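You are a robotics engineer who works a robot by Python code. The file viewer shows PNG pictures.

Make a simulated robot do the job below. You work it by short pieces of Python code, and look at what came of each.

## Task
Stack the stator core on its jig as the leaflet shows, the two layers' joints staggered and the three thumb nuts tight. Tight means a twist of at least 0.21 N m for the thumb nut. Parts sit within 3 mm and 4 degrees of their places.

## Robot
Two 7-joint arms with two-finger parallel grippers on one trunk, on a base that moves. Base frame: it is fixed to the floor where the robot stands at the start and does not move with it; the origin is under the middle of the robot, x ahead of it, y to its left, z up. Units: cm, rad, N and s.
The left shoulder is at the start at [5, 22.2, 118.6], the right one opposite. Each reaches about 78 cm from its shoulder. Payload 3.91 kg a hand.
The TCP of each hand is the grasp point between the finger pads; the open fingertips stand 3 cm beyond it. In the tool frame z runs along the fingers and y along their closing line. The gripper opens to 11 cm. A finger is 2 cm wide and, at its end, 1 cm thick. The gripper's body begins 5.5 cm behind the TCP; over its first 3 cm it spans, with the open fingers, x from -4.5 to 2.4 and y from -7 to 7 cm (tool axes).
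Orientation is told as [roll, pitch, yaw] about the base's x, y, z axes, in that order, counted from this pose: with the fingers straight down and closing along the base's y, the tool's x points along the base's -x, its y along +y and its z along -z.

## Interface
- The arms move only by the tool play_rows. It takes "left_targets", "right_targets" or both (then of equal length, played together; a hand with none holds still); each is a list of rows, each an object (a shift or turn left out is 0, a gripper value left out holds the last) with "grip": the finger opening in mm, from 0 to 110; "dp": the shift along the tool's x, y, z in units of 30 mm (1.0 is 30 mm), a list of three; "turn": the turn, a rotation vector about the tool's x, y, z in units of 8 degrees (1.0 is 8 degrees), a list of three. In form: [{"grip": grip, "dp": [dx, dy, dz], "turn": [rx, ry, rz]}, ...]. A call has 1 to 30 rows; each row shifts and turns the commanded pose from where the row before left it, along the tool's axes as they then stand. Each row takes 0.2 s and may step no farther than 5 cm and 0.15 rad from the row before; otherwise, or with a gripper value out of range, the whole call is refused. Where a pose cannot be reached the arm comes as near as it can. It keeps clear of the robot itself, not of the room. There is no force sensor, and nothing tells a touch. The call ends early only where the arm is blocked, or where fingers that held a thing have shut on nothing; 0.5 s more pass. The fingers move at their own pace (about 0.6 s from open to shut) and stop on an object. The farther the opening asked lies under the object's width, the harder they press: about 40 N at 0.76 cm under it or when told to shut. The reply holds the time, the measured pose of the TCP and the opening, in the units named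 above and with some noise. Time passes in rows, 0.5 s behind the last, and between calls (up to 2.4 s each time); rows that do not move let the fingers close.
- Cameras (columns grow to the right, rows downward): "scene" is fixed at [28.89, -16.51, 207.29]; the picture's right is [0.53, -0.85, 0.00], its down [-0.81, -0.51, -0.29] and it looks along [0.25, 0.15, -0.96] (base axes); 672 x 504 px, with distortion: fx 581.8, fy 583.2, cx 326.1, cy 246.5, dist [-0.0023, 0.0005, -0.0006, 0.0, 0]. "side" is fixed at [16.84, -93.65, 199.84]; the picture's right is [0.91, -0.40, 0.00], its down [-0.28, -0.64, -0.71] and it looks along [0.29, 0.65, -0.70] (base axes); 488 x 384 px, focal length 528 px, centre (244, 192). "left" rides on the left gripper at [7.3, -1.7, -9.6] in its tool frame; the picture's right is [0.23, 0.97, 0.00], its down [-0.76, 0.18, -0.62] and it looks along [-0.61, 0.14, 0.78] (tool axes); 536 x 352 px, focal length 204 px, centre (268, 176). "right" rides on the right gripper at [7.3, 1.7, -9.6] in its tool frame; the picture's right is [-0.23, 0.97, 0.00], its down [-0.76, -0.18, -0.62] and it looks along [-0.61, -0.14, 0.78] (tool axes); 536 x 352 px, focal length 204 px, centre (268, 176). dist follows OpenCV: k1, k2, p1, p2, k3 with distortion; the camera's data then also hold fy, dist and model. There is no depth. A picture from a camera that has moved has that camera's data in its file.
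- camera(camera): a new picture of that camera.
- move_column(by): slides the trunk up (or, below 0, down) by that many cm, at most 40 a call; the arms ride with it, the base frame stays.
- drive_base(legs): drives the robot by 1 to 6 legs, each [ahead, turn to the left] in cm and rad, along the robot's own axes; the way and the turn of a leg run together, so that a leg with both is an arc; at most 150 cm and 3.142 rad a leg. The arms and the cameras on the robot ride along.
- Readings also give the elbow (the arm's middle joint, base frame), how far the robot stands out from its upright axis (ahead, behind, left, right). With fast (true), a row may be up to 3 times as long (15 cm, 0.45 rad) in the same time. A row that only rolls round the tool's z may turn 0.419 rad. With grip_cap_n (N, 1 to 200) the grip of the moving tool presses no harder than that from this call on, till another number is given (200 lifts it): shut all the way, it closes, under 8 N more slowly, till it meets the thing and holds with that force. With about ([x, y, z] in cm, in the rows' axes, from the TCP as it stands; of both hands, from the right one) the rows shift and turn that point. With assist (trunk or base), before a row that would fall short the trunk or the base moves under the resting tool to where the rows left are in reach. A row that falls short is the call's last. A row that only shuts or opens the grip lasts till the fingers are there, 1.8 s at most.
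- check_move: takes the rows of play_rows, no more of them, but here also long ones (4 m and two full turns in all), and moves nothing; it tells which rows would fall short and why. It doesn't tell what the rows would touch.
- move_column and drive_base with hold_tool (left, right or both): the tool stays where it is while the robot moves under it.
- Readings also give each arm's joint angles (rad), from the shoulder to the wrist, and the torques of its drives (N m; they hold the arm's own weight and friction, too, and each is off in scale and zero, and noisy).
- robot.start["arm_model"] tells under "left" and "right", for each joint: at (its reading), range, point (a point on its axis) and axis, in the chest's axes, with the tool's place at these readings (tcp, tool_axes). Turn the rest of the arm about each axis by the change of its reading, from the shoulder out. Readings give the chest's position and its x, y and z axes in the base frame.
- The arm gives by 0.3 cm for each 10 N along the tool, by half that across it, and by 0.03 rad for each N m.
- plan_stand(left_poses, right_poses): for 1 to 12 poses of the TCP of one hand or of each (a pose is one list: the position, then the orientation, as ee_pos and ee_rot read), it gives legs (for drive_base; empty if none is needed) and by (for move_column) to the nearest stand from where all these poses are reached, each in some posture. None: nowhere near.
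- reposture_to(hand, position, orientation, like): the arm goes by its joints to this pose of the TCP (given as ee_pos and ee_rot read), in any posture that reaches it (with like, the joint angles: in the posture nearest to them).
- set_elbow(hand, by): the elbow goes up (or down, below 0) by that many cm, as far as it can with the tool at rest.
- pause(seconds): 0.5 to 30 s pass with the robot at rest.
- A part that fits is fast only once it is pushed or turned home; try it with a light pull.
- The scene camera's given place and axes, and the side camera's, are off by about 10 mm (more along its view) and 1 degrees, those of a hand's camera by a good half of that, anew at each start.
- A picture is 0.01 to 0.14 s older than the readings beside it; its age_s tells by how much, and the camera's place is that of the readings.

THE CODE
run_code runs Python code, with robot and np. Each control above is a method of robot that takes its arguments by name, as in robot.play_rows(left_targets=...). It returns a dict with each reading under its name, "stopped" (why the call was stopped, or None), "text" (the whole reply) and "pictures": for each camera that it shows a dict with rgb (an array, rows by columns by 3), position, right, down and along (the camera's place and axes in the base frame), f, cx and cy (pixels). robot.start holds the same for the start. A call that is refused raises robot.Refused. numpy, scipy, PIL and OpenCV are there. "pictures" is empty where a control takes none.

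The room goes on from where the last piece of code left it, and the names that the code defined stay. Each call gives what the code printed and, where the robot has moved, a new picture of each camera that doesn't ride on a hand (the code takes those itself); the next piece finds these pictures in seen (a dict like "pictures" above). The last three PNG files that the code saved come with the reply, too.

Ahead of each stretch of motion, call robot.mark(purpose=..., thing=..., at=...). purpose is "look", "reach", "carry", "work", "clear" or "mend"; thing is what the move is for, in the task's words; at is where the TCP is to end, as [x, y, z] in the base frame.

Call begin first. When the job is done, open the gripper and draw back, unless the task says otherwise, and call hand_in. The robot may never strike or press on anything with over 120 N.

Request:
begin()

```text
The code runs in /workdir/runs/start0.
t: 0.0
left_ee_pos: [36.93, 31.95, 113.37]
left_ee_rot: [0.001, 0.001, 0.001]
left_grip_width: 11.0
left_joint angles: [-0.311, 2.162, 0.48, 1.957, 2.129, -1.457, 0.588]
left_joint torques: [6.9, 6.66, 5.2, -2.79, 0.11, -0.07, 0.03]
left_elbow: [12.01, 46.24, 134.54]
right_ee_pos: [35.55, -39.22, 110.07]
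right_ee_rot: [-0.001, -0.001, -0.003]
right_grip_width: 11.03
right_joint angles: [-0.119, 2.007, 0.188, 1.939, 1.995, -1.468, 0.414]
right_joint torques: [6.46, 9.24, 6.08, -2.12, -0.02, -0.03, 0.06]
right_elbow: [8.35, -48.93, 131.06]
trunk travel left (down, up): [-42.8, 5.5]
robot x, y, heading: [-0.1, -0.14, 0.002]
stands out: [41.6, 29.3, 53.9, 56.1]
chest position: [0.12, -0.08, 118.57]
chest axes: [[1.0, 0.0, 0.0], [0.0, 1.0, 0.0], [0.0, 0.0, 1.0]]
at 0 s; pictures: scene, side
```

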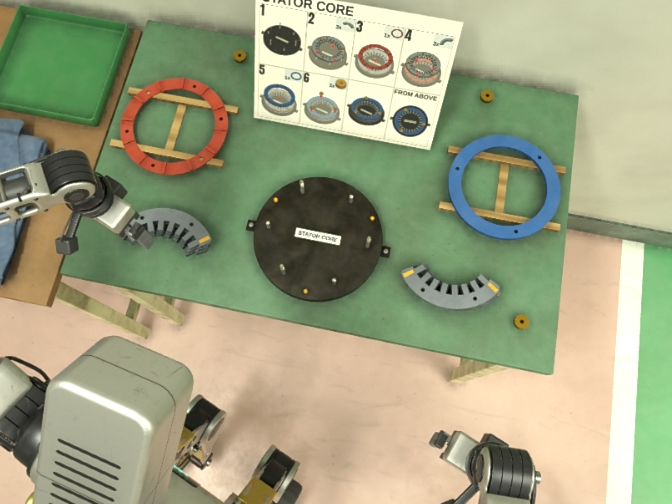

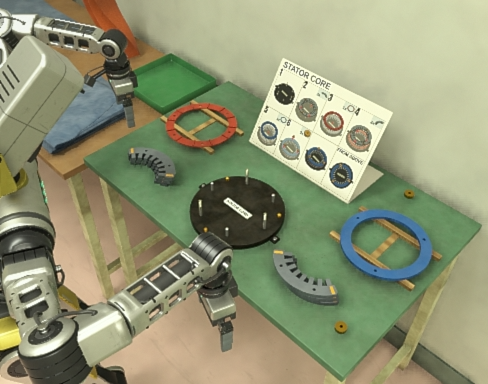

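```python
from PIL import Image
import cv2
print(robot.start.keys())
print(robot.start['arm_model'])
P=robot.start['pictures']
for k,v in P.items():
    print(k,{a:b for a,b in v.items() if a!='rgb'})
def crop(img,x0,y0,x1,y1,s,name):
    im=Image.fromarray(img[y0:y1,x0:x1]).resize((int((x1-x0)*s),int((y1-y0)*s)),Image.BICUBIC); im.save(name)
crop(P['scene']['rgb'],240,0,480,160,5,'a.png')
crop(P['side']['rgb'],240,50,400,210,6,'b.png')
crop(P['scene']['rgb'],220,160,520,330,4,'c.png')
```

```text
dict_keys(['stopped', 'text', 't', 'left_ee_pos', 'left_ee_rot', 'left_grip_width', 'left_joint angles', 'left_joint torques', 'left_elbow', 'right_ee_pos', 'right_ee_rot', 'right_grip_width', 'right_joint angles', 'right_joint torques', 'right_elbow', 'trunk travel left (down, up)', 'robot x, y, heading', 'stands out', 'chest position', 'chest axes', 'pictures', 'arm_model'])
{'left': {'at': [-0.31102, 2.16194, 0.47927, 1.95599, 2.12913, -1.45683, 0.58765], 'range': [[-1.15192, 2.96706], [-0.40143, 2.56563], [-2.56563, 2.56563], [0.03491, 2.51327], [-2.86234, 2.86234], [-2.00713, 2.00713], [-3.00197, 3.00197]], 'point': [[5.0, 15.78, 0.0], [5.0, 22.22, 0.0], [6.52, 29.64, 4.74], [12.0, 46.42, 15.98], [20.66, 42.69, 15.99], [36.87, 31.92, 13.77], [36.87, 31.92, 8.27]], 'axis': [[0.0, -1.0, 0.0], [0.952, 0.0, -0.306], [-0.1705, -0.8303, -0.5306], [0.2135, 0.4946, -0.8425], [-0.8274, 0.5501, 0.1132], [-0.5537, -0.8327, -0.0004], [-0.0007, 0.0, 1.0]], 'slides': [False, False, False, False, False, False, False], 'tcp': [36.88, 31.92, -5.23], 'tool_axes': [[-1.0, -0.0009, -0.0007], [-0.0009, 1.0, 0.0], [0.0007, 0.0, -1.0]]}, 'right': {'at': [-0.11868, 2.00713, 0.18797, 1.93854, 1.99543, -1.46747, 0.41417], 'range': [[-1.15192, 2.96706], [-0.40143, 2.56563], [-2.56563, 2.56563], [0.03491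, 2.51327], [-2.86234, 2.86234], [-2.00713, 2.00713], [-3.00197, 3.00197]], 'point': [[5.0, -15.78, 0.0], [5.0, -22.22, 0.0], [5.45, -30.32, 3.75], [8.48, -49.04, 12.59], [17.69, -46.99, 12.47], [35.53, -39.17, 10.46], [35.53, -39.17, 4.96]], 'axis': [[0.0, -1.0, 0.0], [-0.993, 0.0, 0.1184], [0.05, -0.9063, 0.4196], [-0.08, 0.4152, 0.9062], [0.911, 0.3995, -0.1025], [0.4016, -0.9158, 0.0003], [0.0006, -0.0001, -1.0]], 'slides': [False, False, False, False, False, False, False], 'tcp': [35.54, -39.17, -8.54], 'tool_axes': [[-1.0, 0.001, -0.0006], [0.001, 1.0, -0.0001], [0.0006, -0.0001, -1.0]]}}
scene {'position': array([ 28.89, -16.51, 207.29]), 'right': array([ 0.5316, -0.847 ,  0.    ]), 'down': array([-0.8106, -0.5088, -0.2899]), 'along': array([ 0.2455,  0.1541, -0.9571]), 'f': 581.8, 'cx': 326.1, 'cy': 246.5, 'fy': 583.2, 'dist': array([-0.0023,  0.0005, -0.0006,  0.    ,  0.    ]), 'model': 'radial', 'age_s': 0.125}
right {'position': array([ 28.19, -37.52, 119.62]), 'right': array([ 0.2274,  0.9738, -0.    ]), 'down': array([ 0.7609, -0.1776,  0.624 ]), 'along': array([ 0.6076, -0.1419, -0.7815]), 'f': 203.8, 'cx': 268.0, 'cy': 176.0, 'age_s': 0.107}
left {'position': array([ 29.63,  30.12, 122.84]), 'right': array([-2.279e-01,  9.737e-01, -4.000e-04]), 'down': array([0.7606, 0.1783, 0.6242]), 'along': array([ 0.6079,  0.1419, -0.7812]), 'f': 203.8, 'cx': 268.0, 'cy': 176.0, 'age_s': 0.12}
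side {'position': array([ 16.84, -93.65, 199.84]), 'right': array([ 0.9147, -0.4042,  0.    ]), 'down': array([-0.2826, -0.6396, -0.7149]), 'along': array([ 0.289 ,  0.6539, -0.6992]), 'f': 527.5, 'cx': 244.0, 'cy': 192.0, 'age_s': 0.113}
at 0 s; pictures: a.png, b.png, c.png
```

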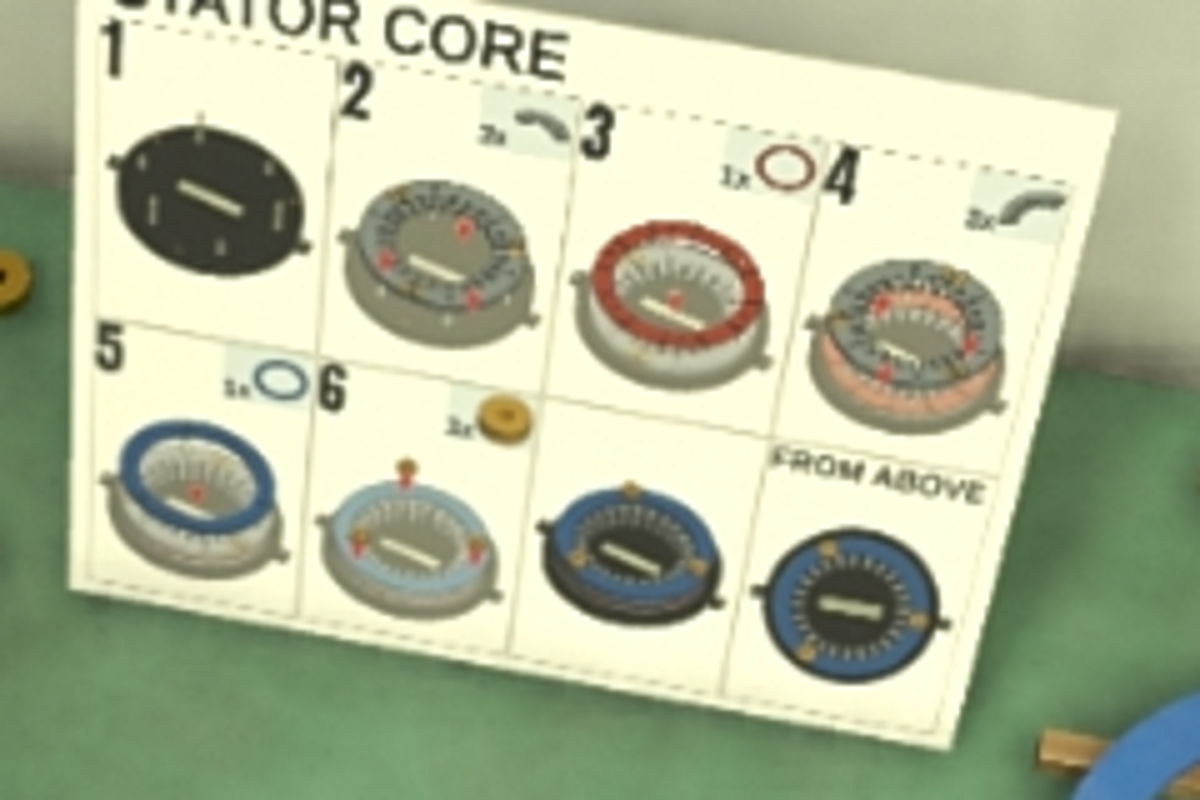

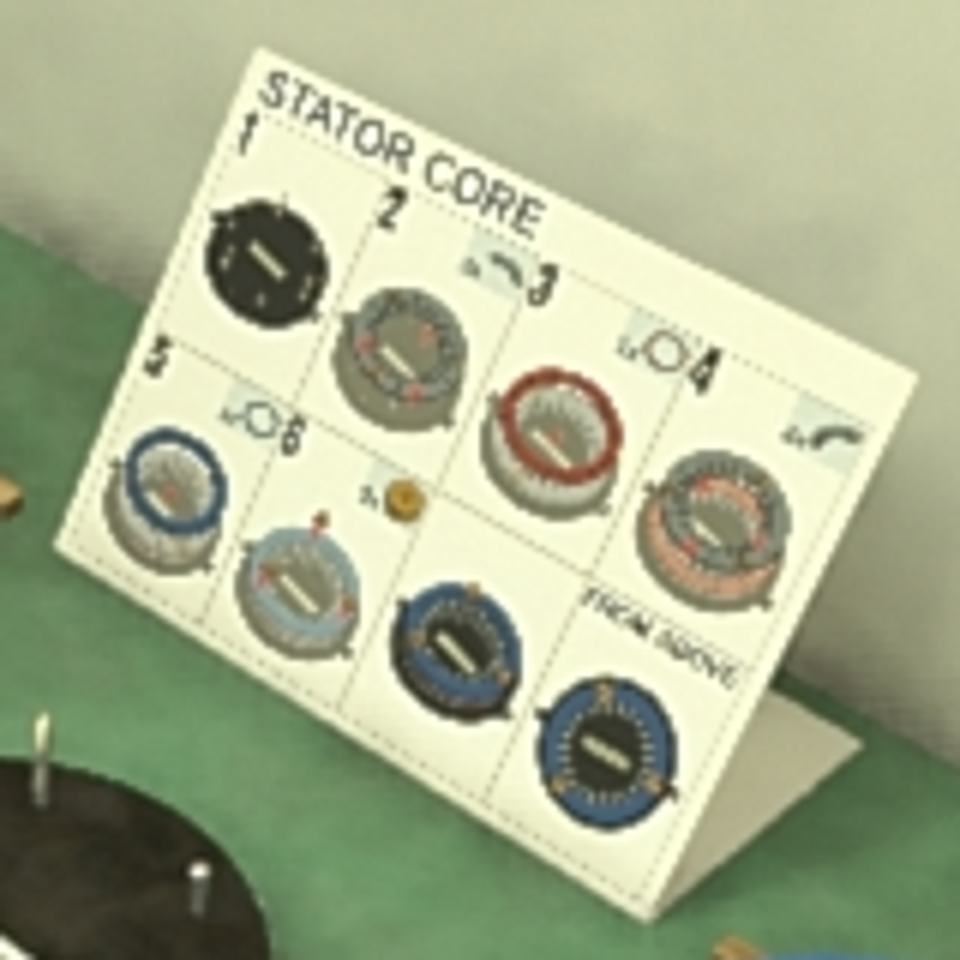

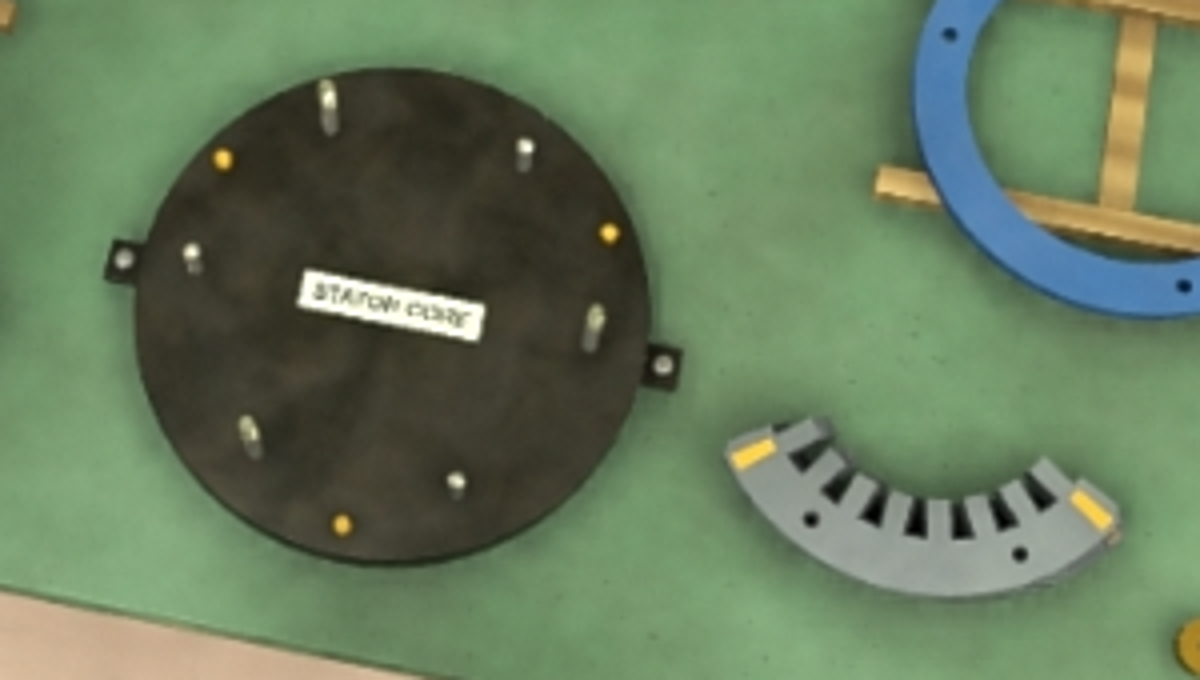

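```python
def grab(cam,n=1):
    ims=[]
    for i in range(n):
        r=robot.camera(camera=cam); p=r['pictures'][cam]; ims.append(p['rgb'].astype(float))
    p=dict(p); p['rgb']=np.clip(np.mean(ims,0),0,255).round().astype(np.uint8); p['r']=r
    return p
S0=grab('scene',8); D0=grab('side',8); L0=grab('left',4); R0=grab('right',4)
print(R0['r']['text'])
Image.fromarray(np.vstack([L0['rgb'],R0['rgb']])).resize((1072,1408),Image.BICUBIC).save('a.png')
crop(S0['rgb'],0,0,672,504,2,'b.png')
crop(D0['rgb'],80,60,488,384,3.5,'c.png')
```

```text
taken
at 0 s; pictures: a.png, b.png, c.png
```

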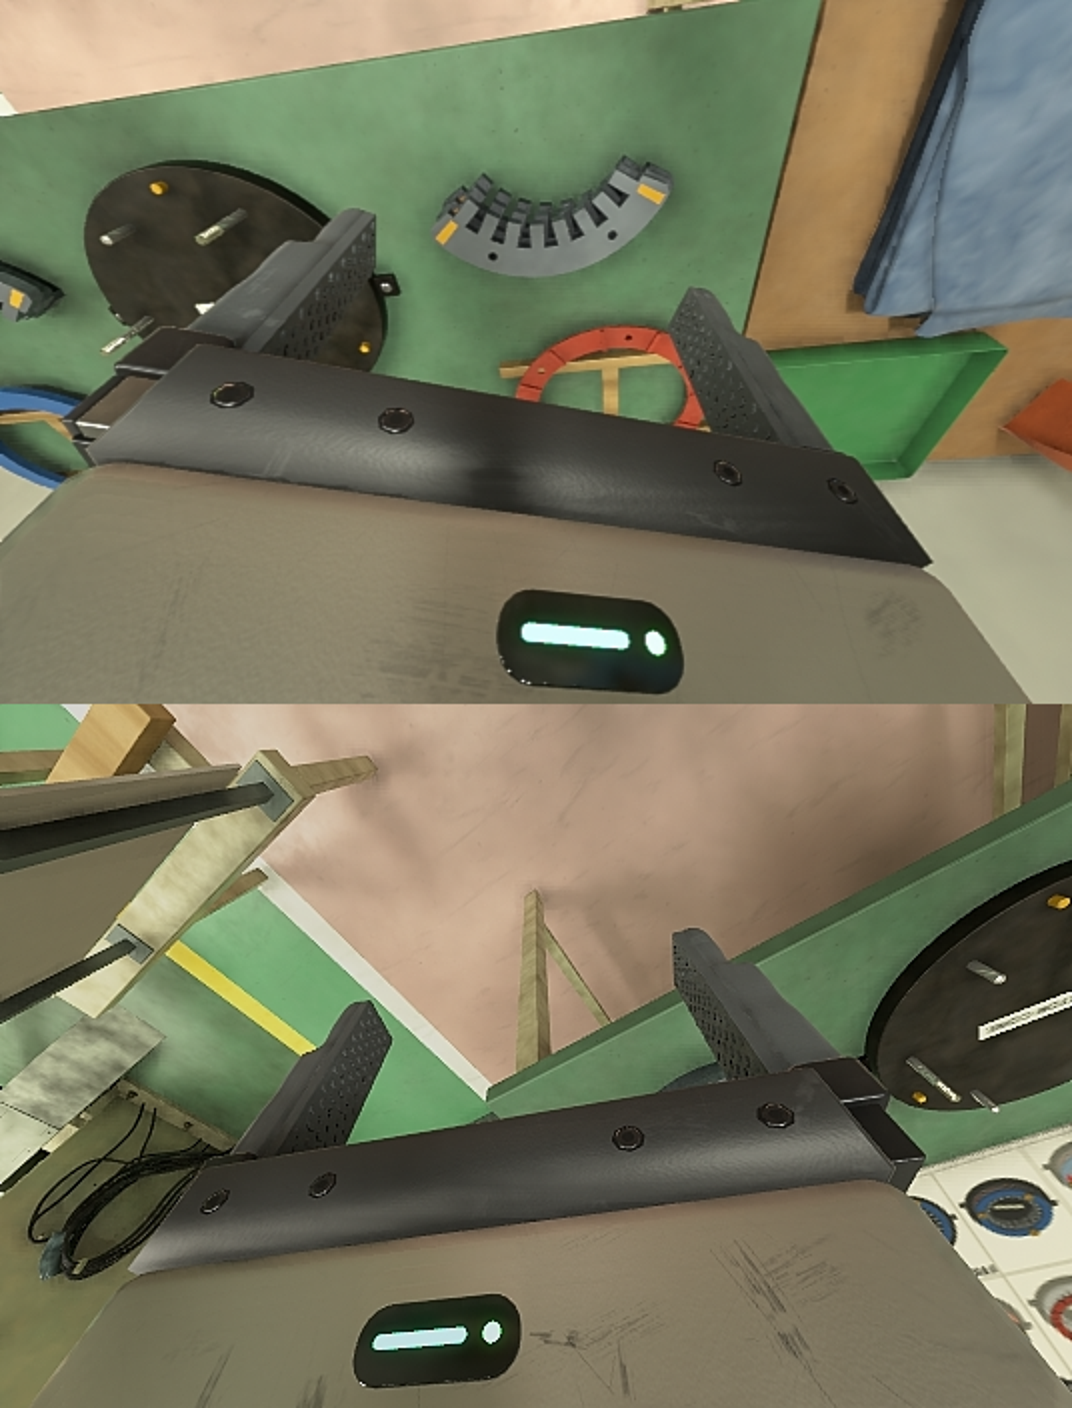

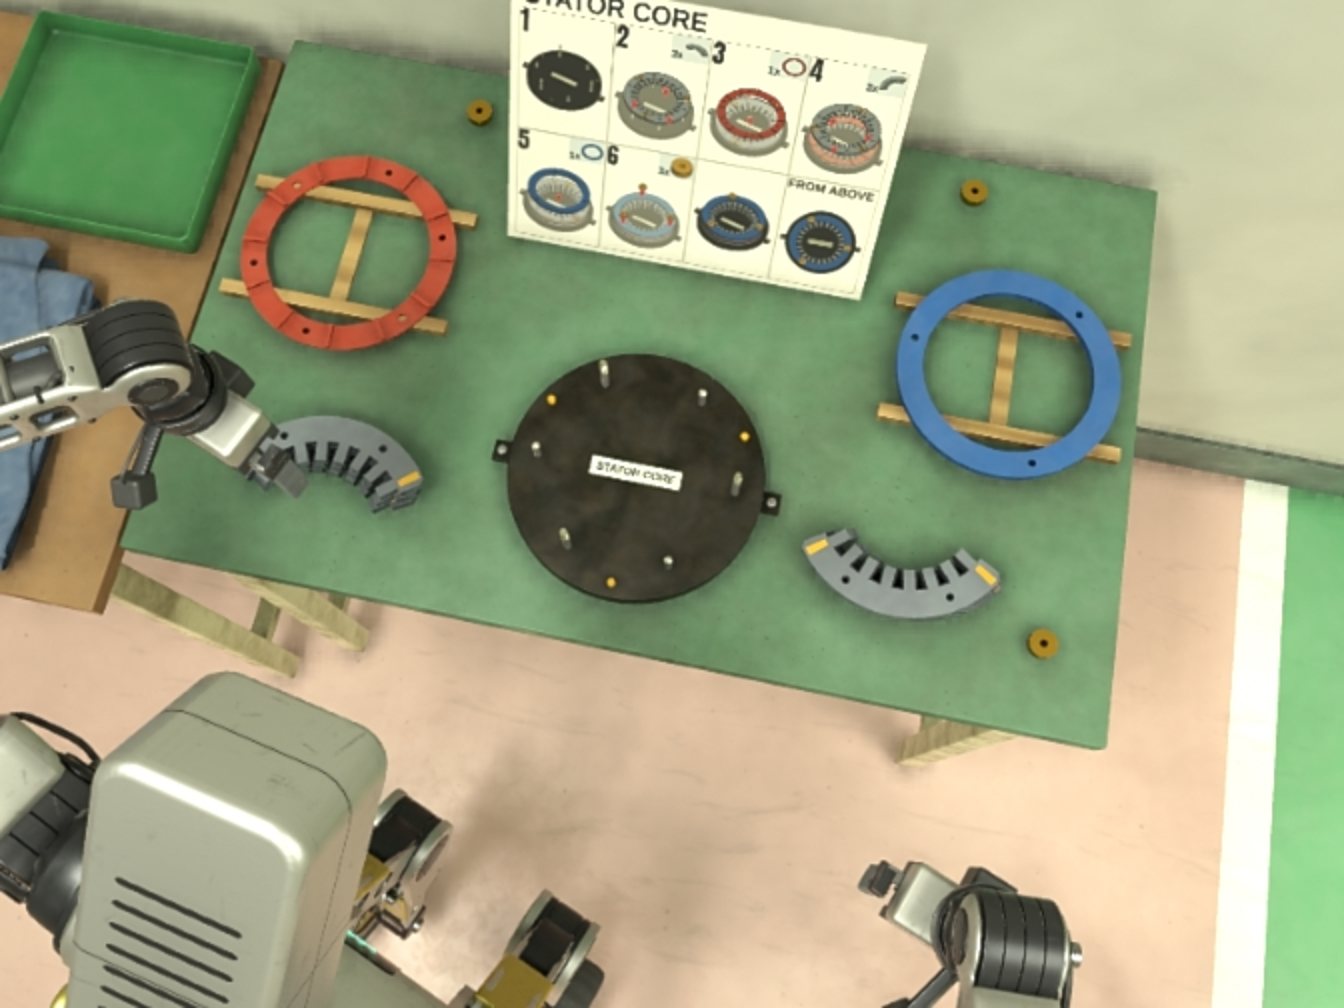

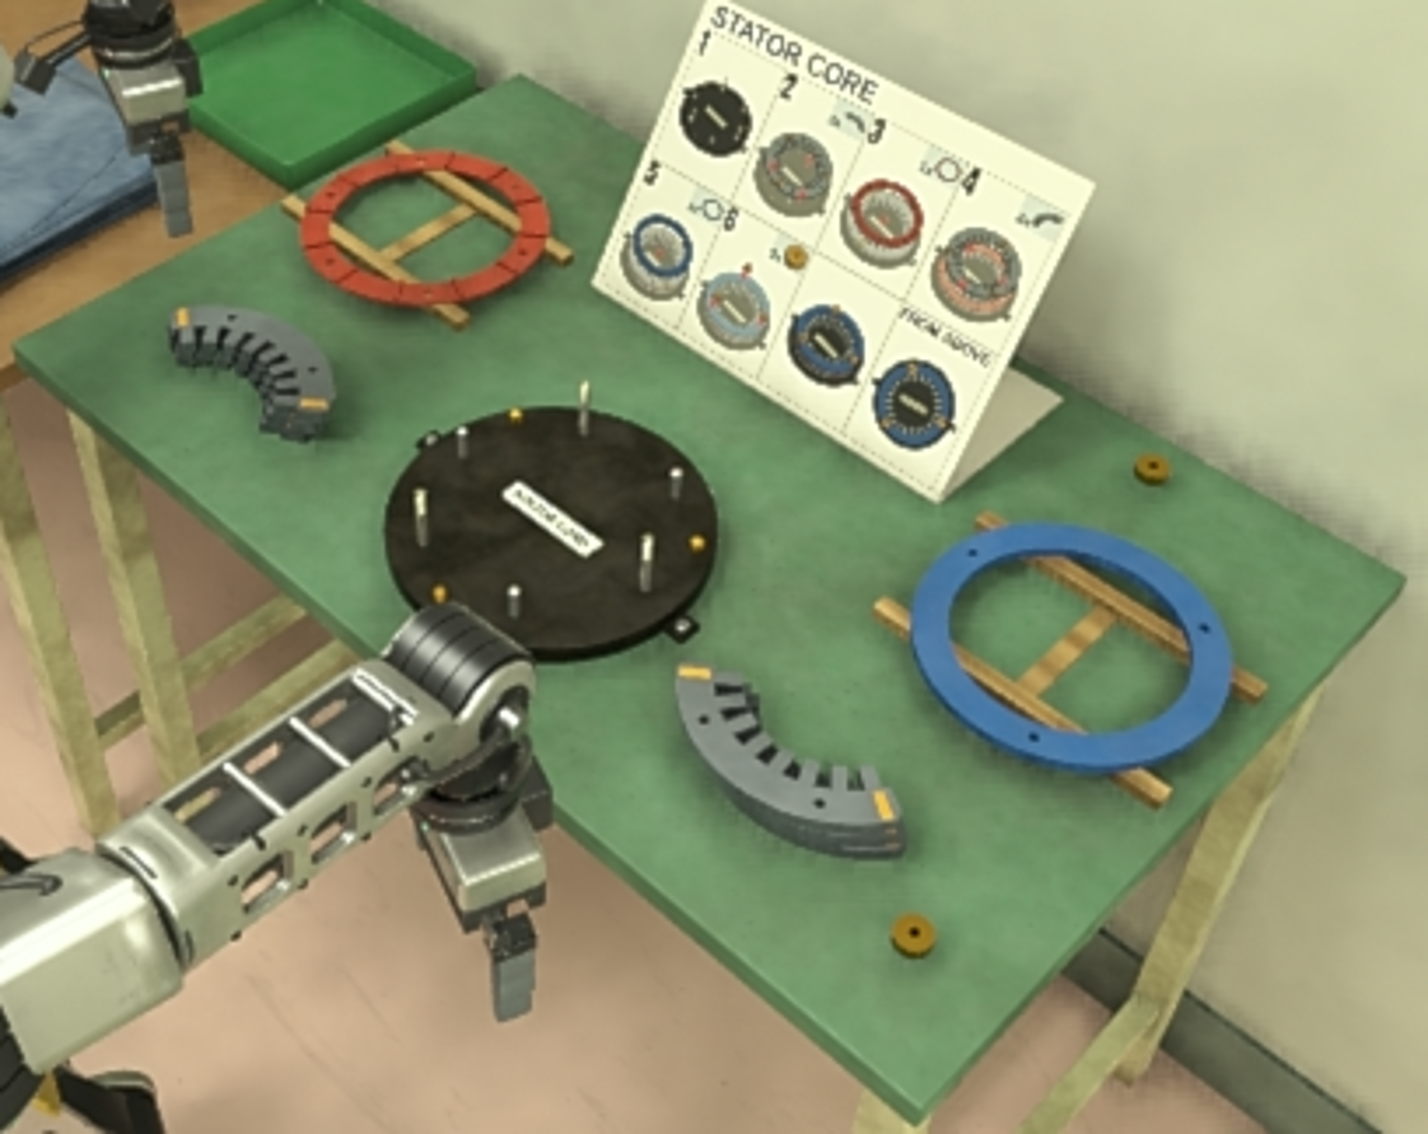

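```python
S0=grab('scene',16); D0=grab('side',16)
def crop(img,x0,y0,x1,y1,s,name=None):
    im=cv2.resize(img[y0:y1,x0:x1],None,fx=s,fy=s,interpolation=cv2.INTER_LANCZOS4)
    if name: Image.fromarray(im).save(name)
    return im
crop(S0['rgb'],255,10,365,80,12,'a.png')
crop(S0['rgb'],345,20,465,100,11,'b.png')
crop(S0['rgb'],255,65,440,150,8,'c.png')
```

```text
at 0 s; pictures: a.png, b.png, c.png
```

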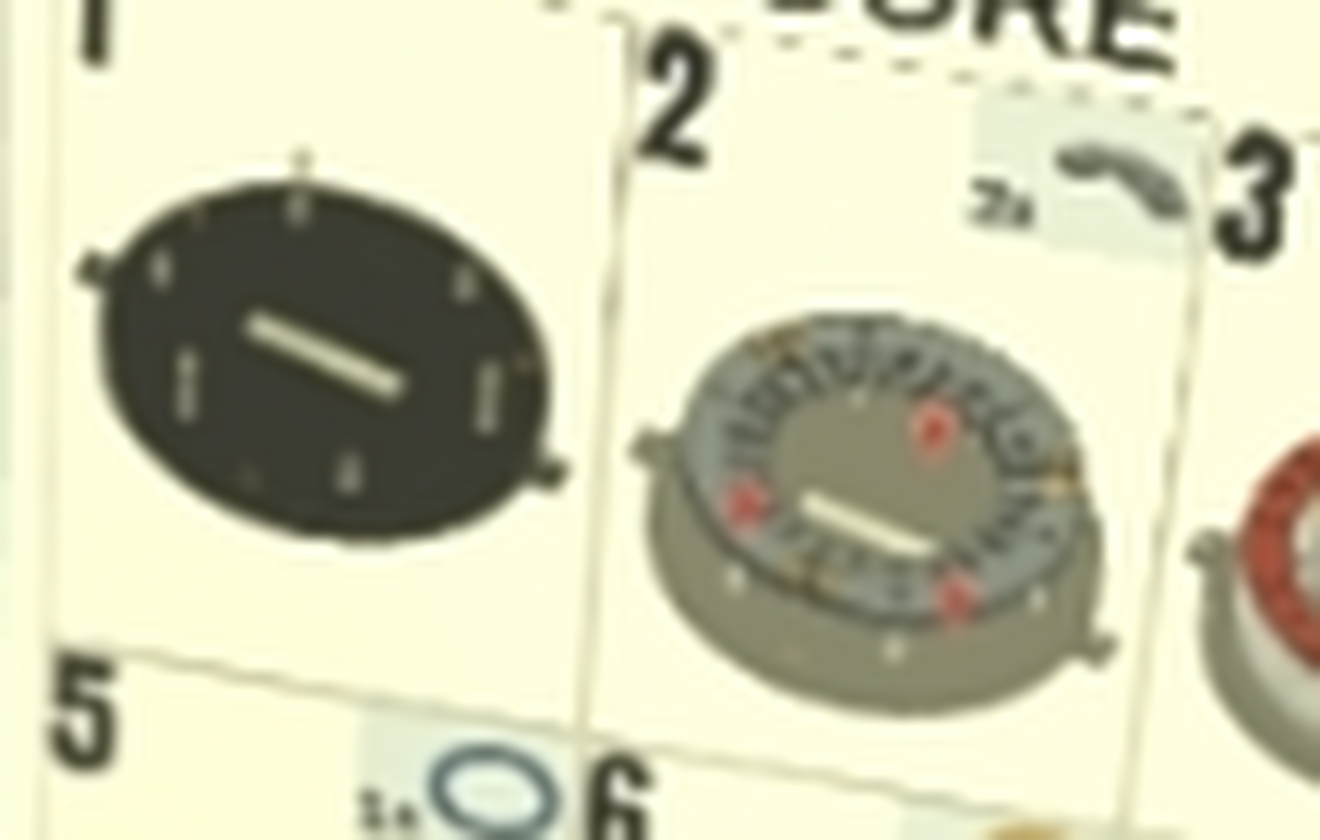

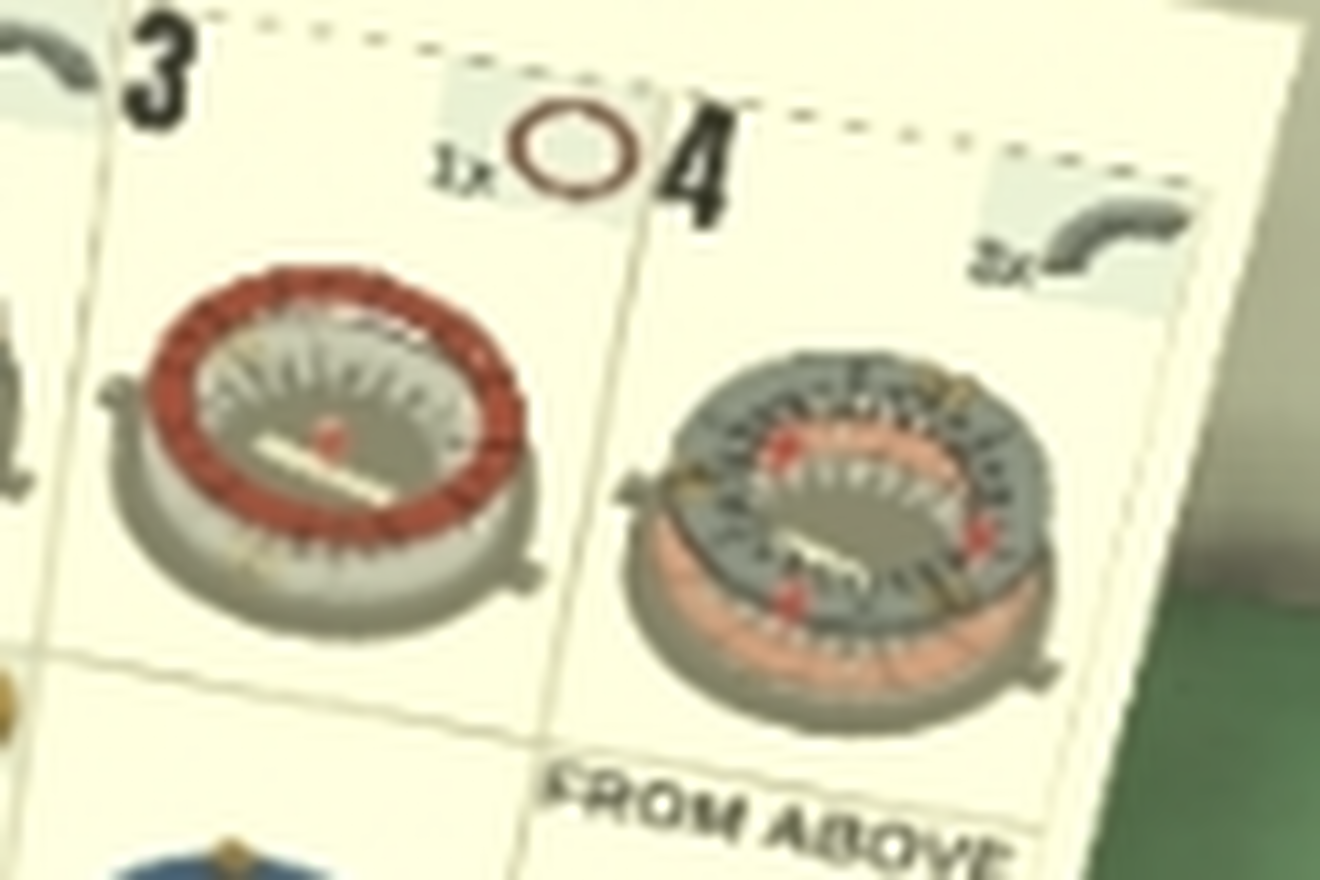

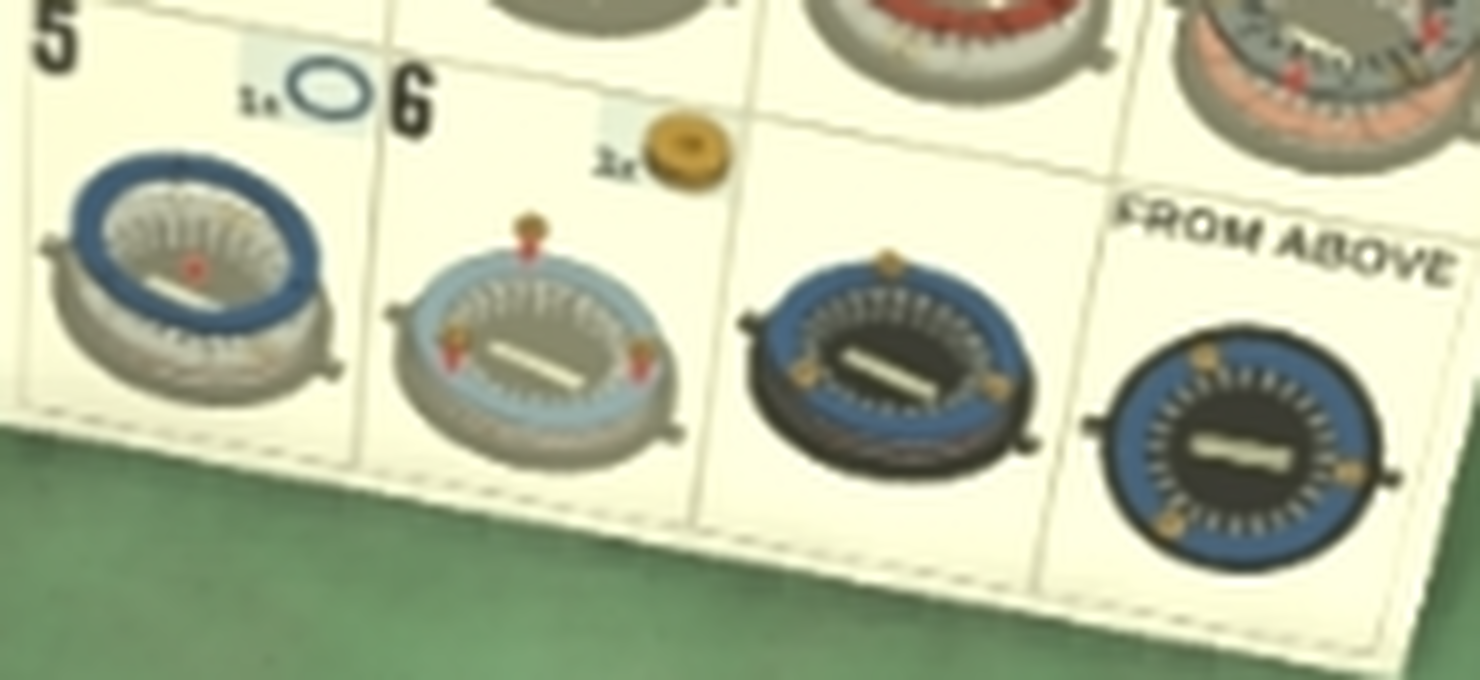

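```python
L0=grab('left',16); R0=grab('right',16)
def gcrop(img,x0,y0,x1,y1,s,name=None,step=10,pts=None,gamma=1.0,lines=None):
    im=cv2.resize(img[y0:y1,x0:x1],None,fx=s,fy=s,interpolation=cv2.INTER_CUBIC)
    if gamma!=1: im=(255*(im/255.)**gamma).astype(np.uint8)
    im=np.ascontiguousarray(im)
    for x in range((x0//step+1)*step,x1,step):
        X=int((x-x0+0.5)*s); cv2.line(im,(X,0),(X,8),(255,255,0),1); cv2.putText(im,str(x),(X-12,20),0,0.4,(255,255,0),1)
    for y in range((y0//step+1)*step,y1,step):
        Y=int((y-y0+0.5)*s); cv2.line(im,(0,Y),(8,Y),(255,255,0),1); cv2.putText(im,str(y),(10,Y+4),0,0.4,(255,255,0),1)
    if pts is not None:
        for p in pts:
            if np.all(np.isfinite(p)) and np.abs(p).max()<5000:
                cv2.drawMarker(im,(int(round((p[0]-x0+0.5)*s-0.5)),int(round((p[1]-y0+0.5)*s-0.5))),(255,0,255),cv2.MARKER_CROSS,9,1)
    if lines is not None:
        for l in lines:
            l=np.asarray(l)
            q=((l-[x0,y0]+0.5)*s-0.5)
            if np.abs(q).max()<1e5:
                cv2.polylines(im,[(q*16).round().astype(np.int32)],False,(0,255,255),1,cv2.LINE_AA,4)
    if name: Image.fromarray(im).save(name)
    return im
gcrop(S0['rgb'],240,170,400,310,8,'a.png',gamma=0.7)
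gcrop(D0['rgb'],180,160,295,255,11,'b.png',gamma=0.7)
gcrop(L0['rgb'],30,60,350,220,4,'c.png',step=20,gamma=0.7);
```

```text
at 0 s; pictures: a.png, b.png, c.png
```

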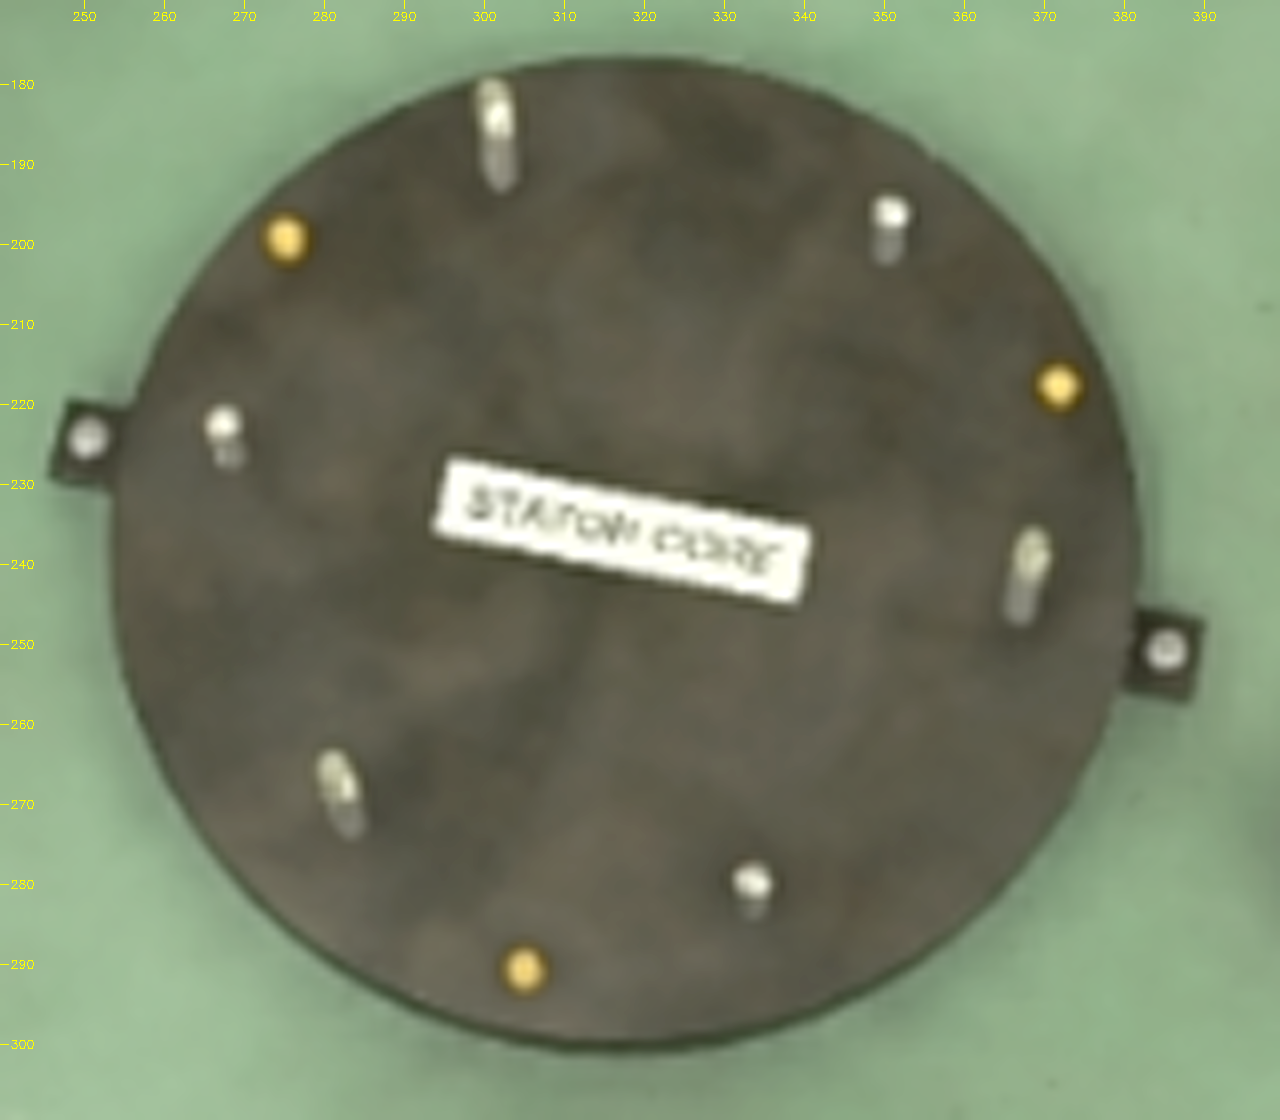

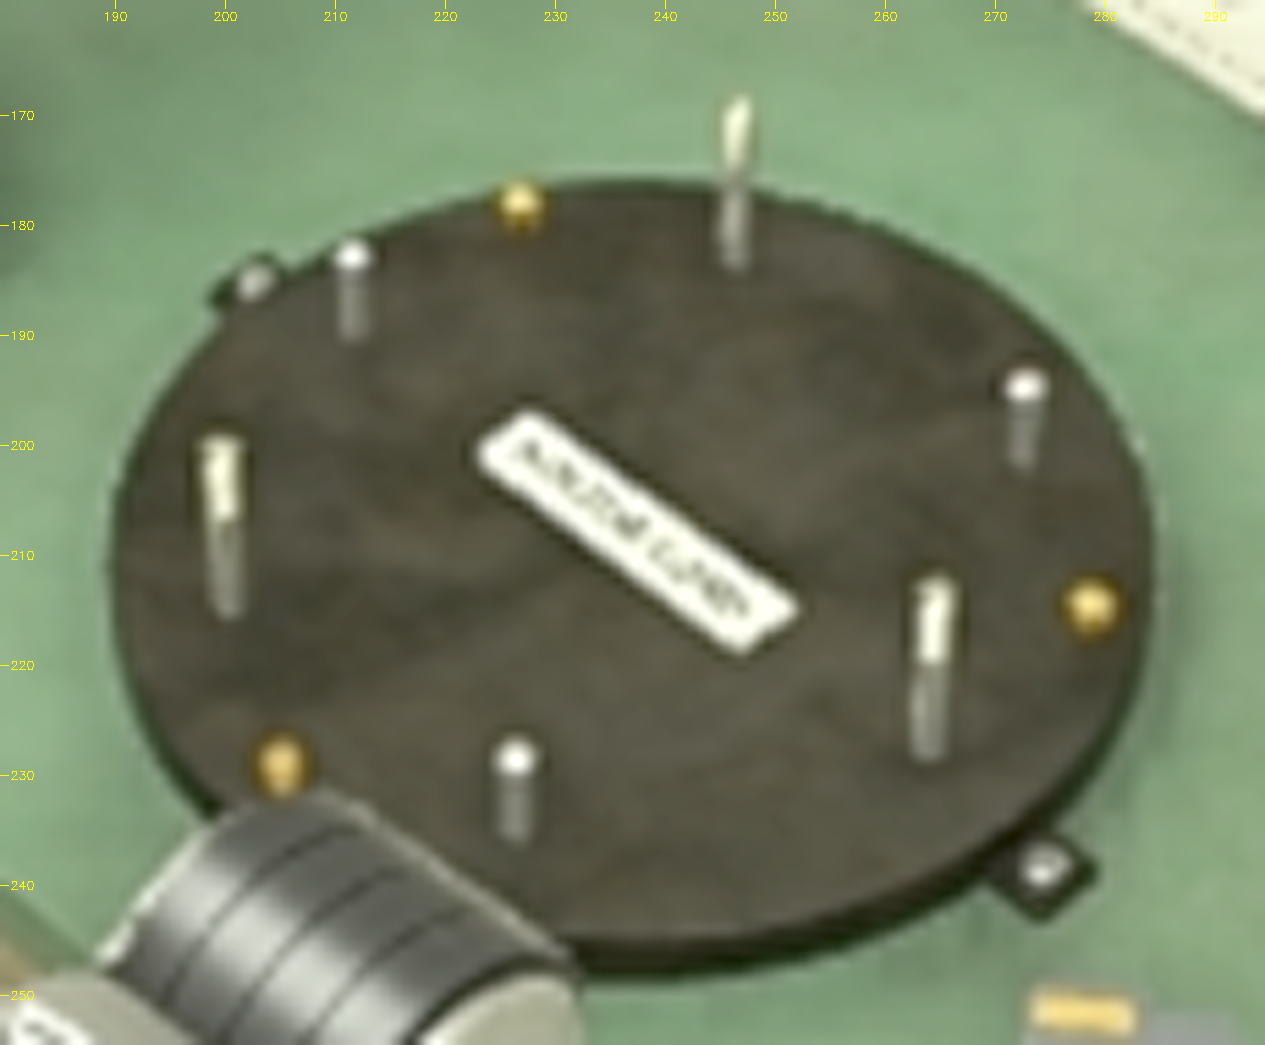

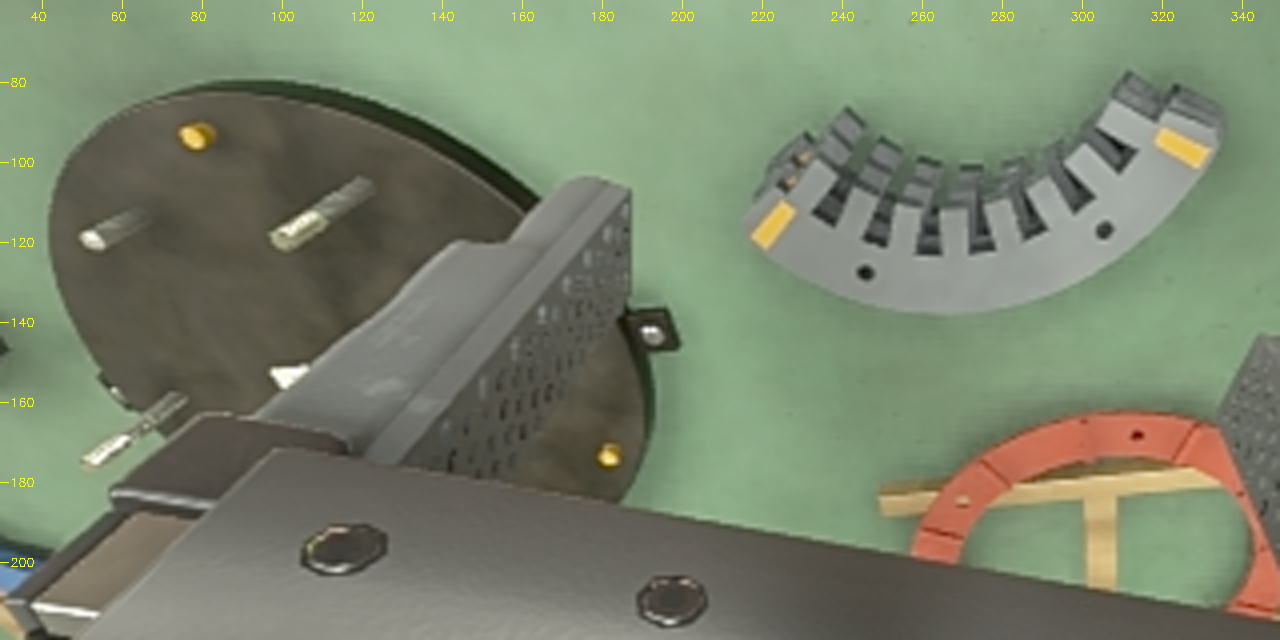

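```python
gcrop(L0['rgb'],205,65,345,150,10,'a.png',gamma=0.7)
a=gcrop(D0['rgb'],120,140,190,195,10,gamma=0.7); b=gcrop(D0['rgb'],268,245,348,310,10,gamma=0.7)
def hs(*ims):
    h=max(i.shape[0] for i in ims)
    return np.hstack([np.pad(i,((0,h-i.shape[0]),(0,4),(0,0))) for i in ims])
def vs(*ims):
    w=max(i.shape[1] for i in ims)
    return np.vstack([np.pad(i,((0,4),(0,w-i.shape[1]),(0,0))) for i in ims])
def save(im,n): Image.fromarray(im).save(n)
save(vs(hs(a,b),hs(gcrop(D0['rgb'],155,95,250,160,7,gamma=0.8),gcrop(D0['rgb'],325,200,448,295,6,gamma=0.8))),'b.png')
save(hs(gcrop(S0['rgb'],105,70,245,185,6),gcrop(R0['rgb'],425,70,536,210,6,gamma=0.7)),'c.png')
```

```text
at 0 s; pictures: a.png, b.png, c.png
```

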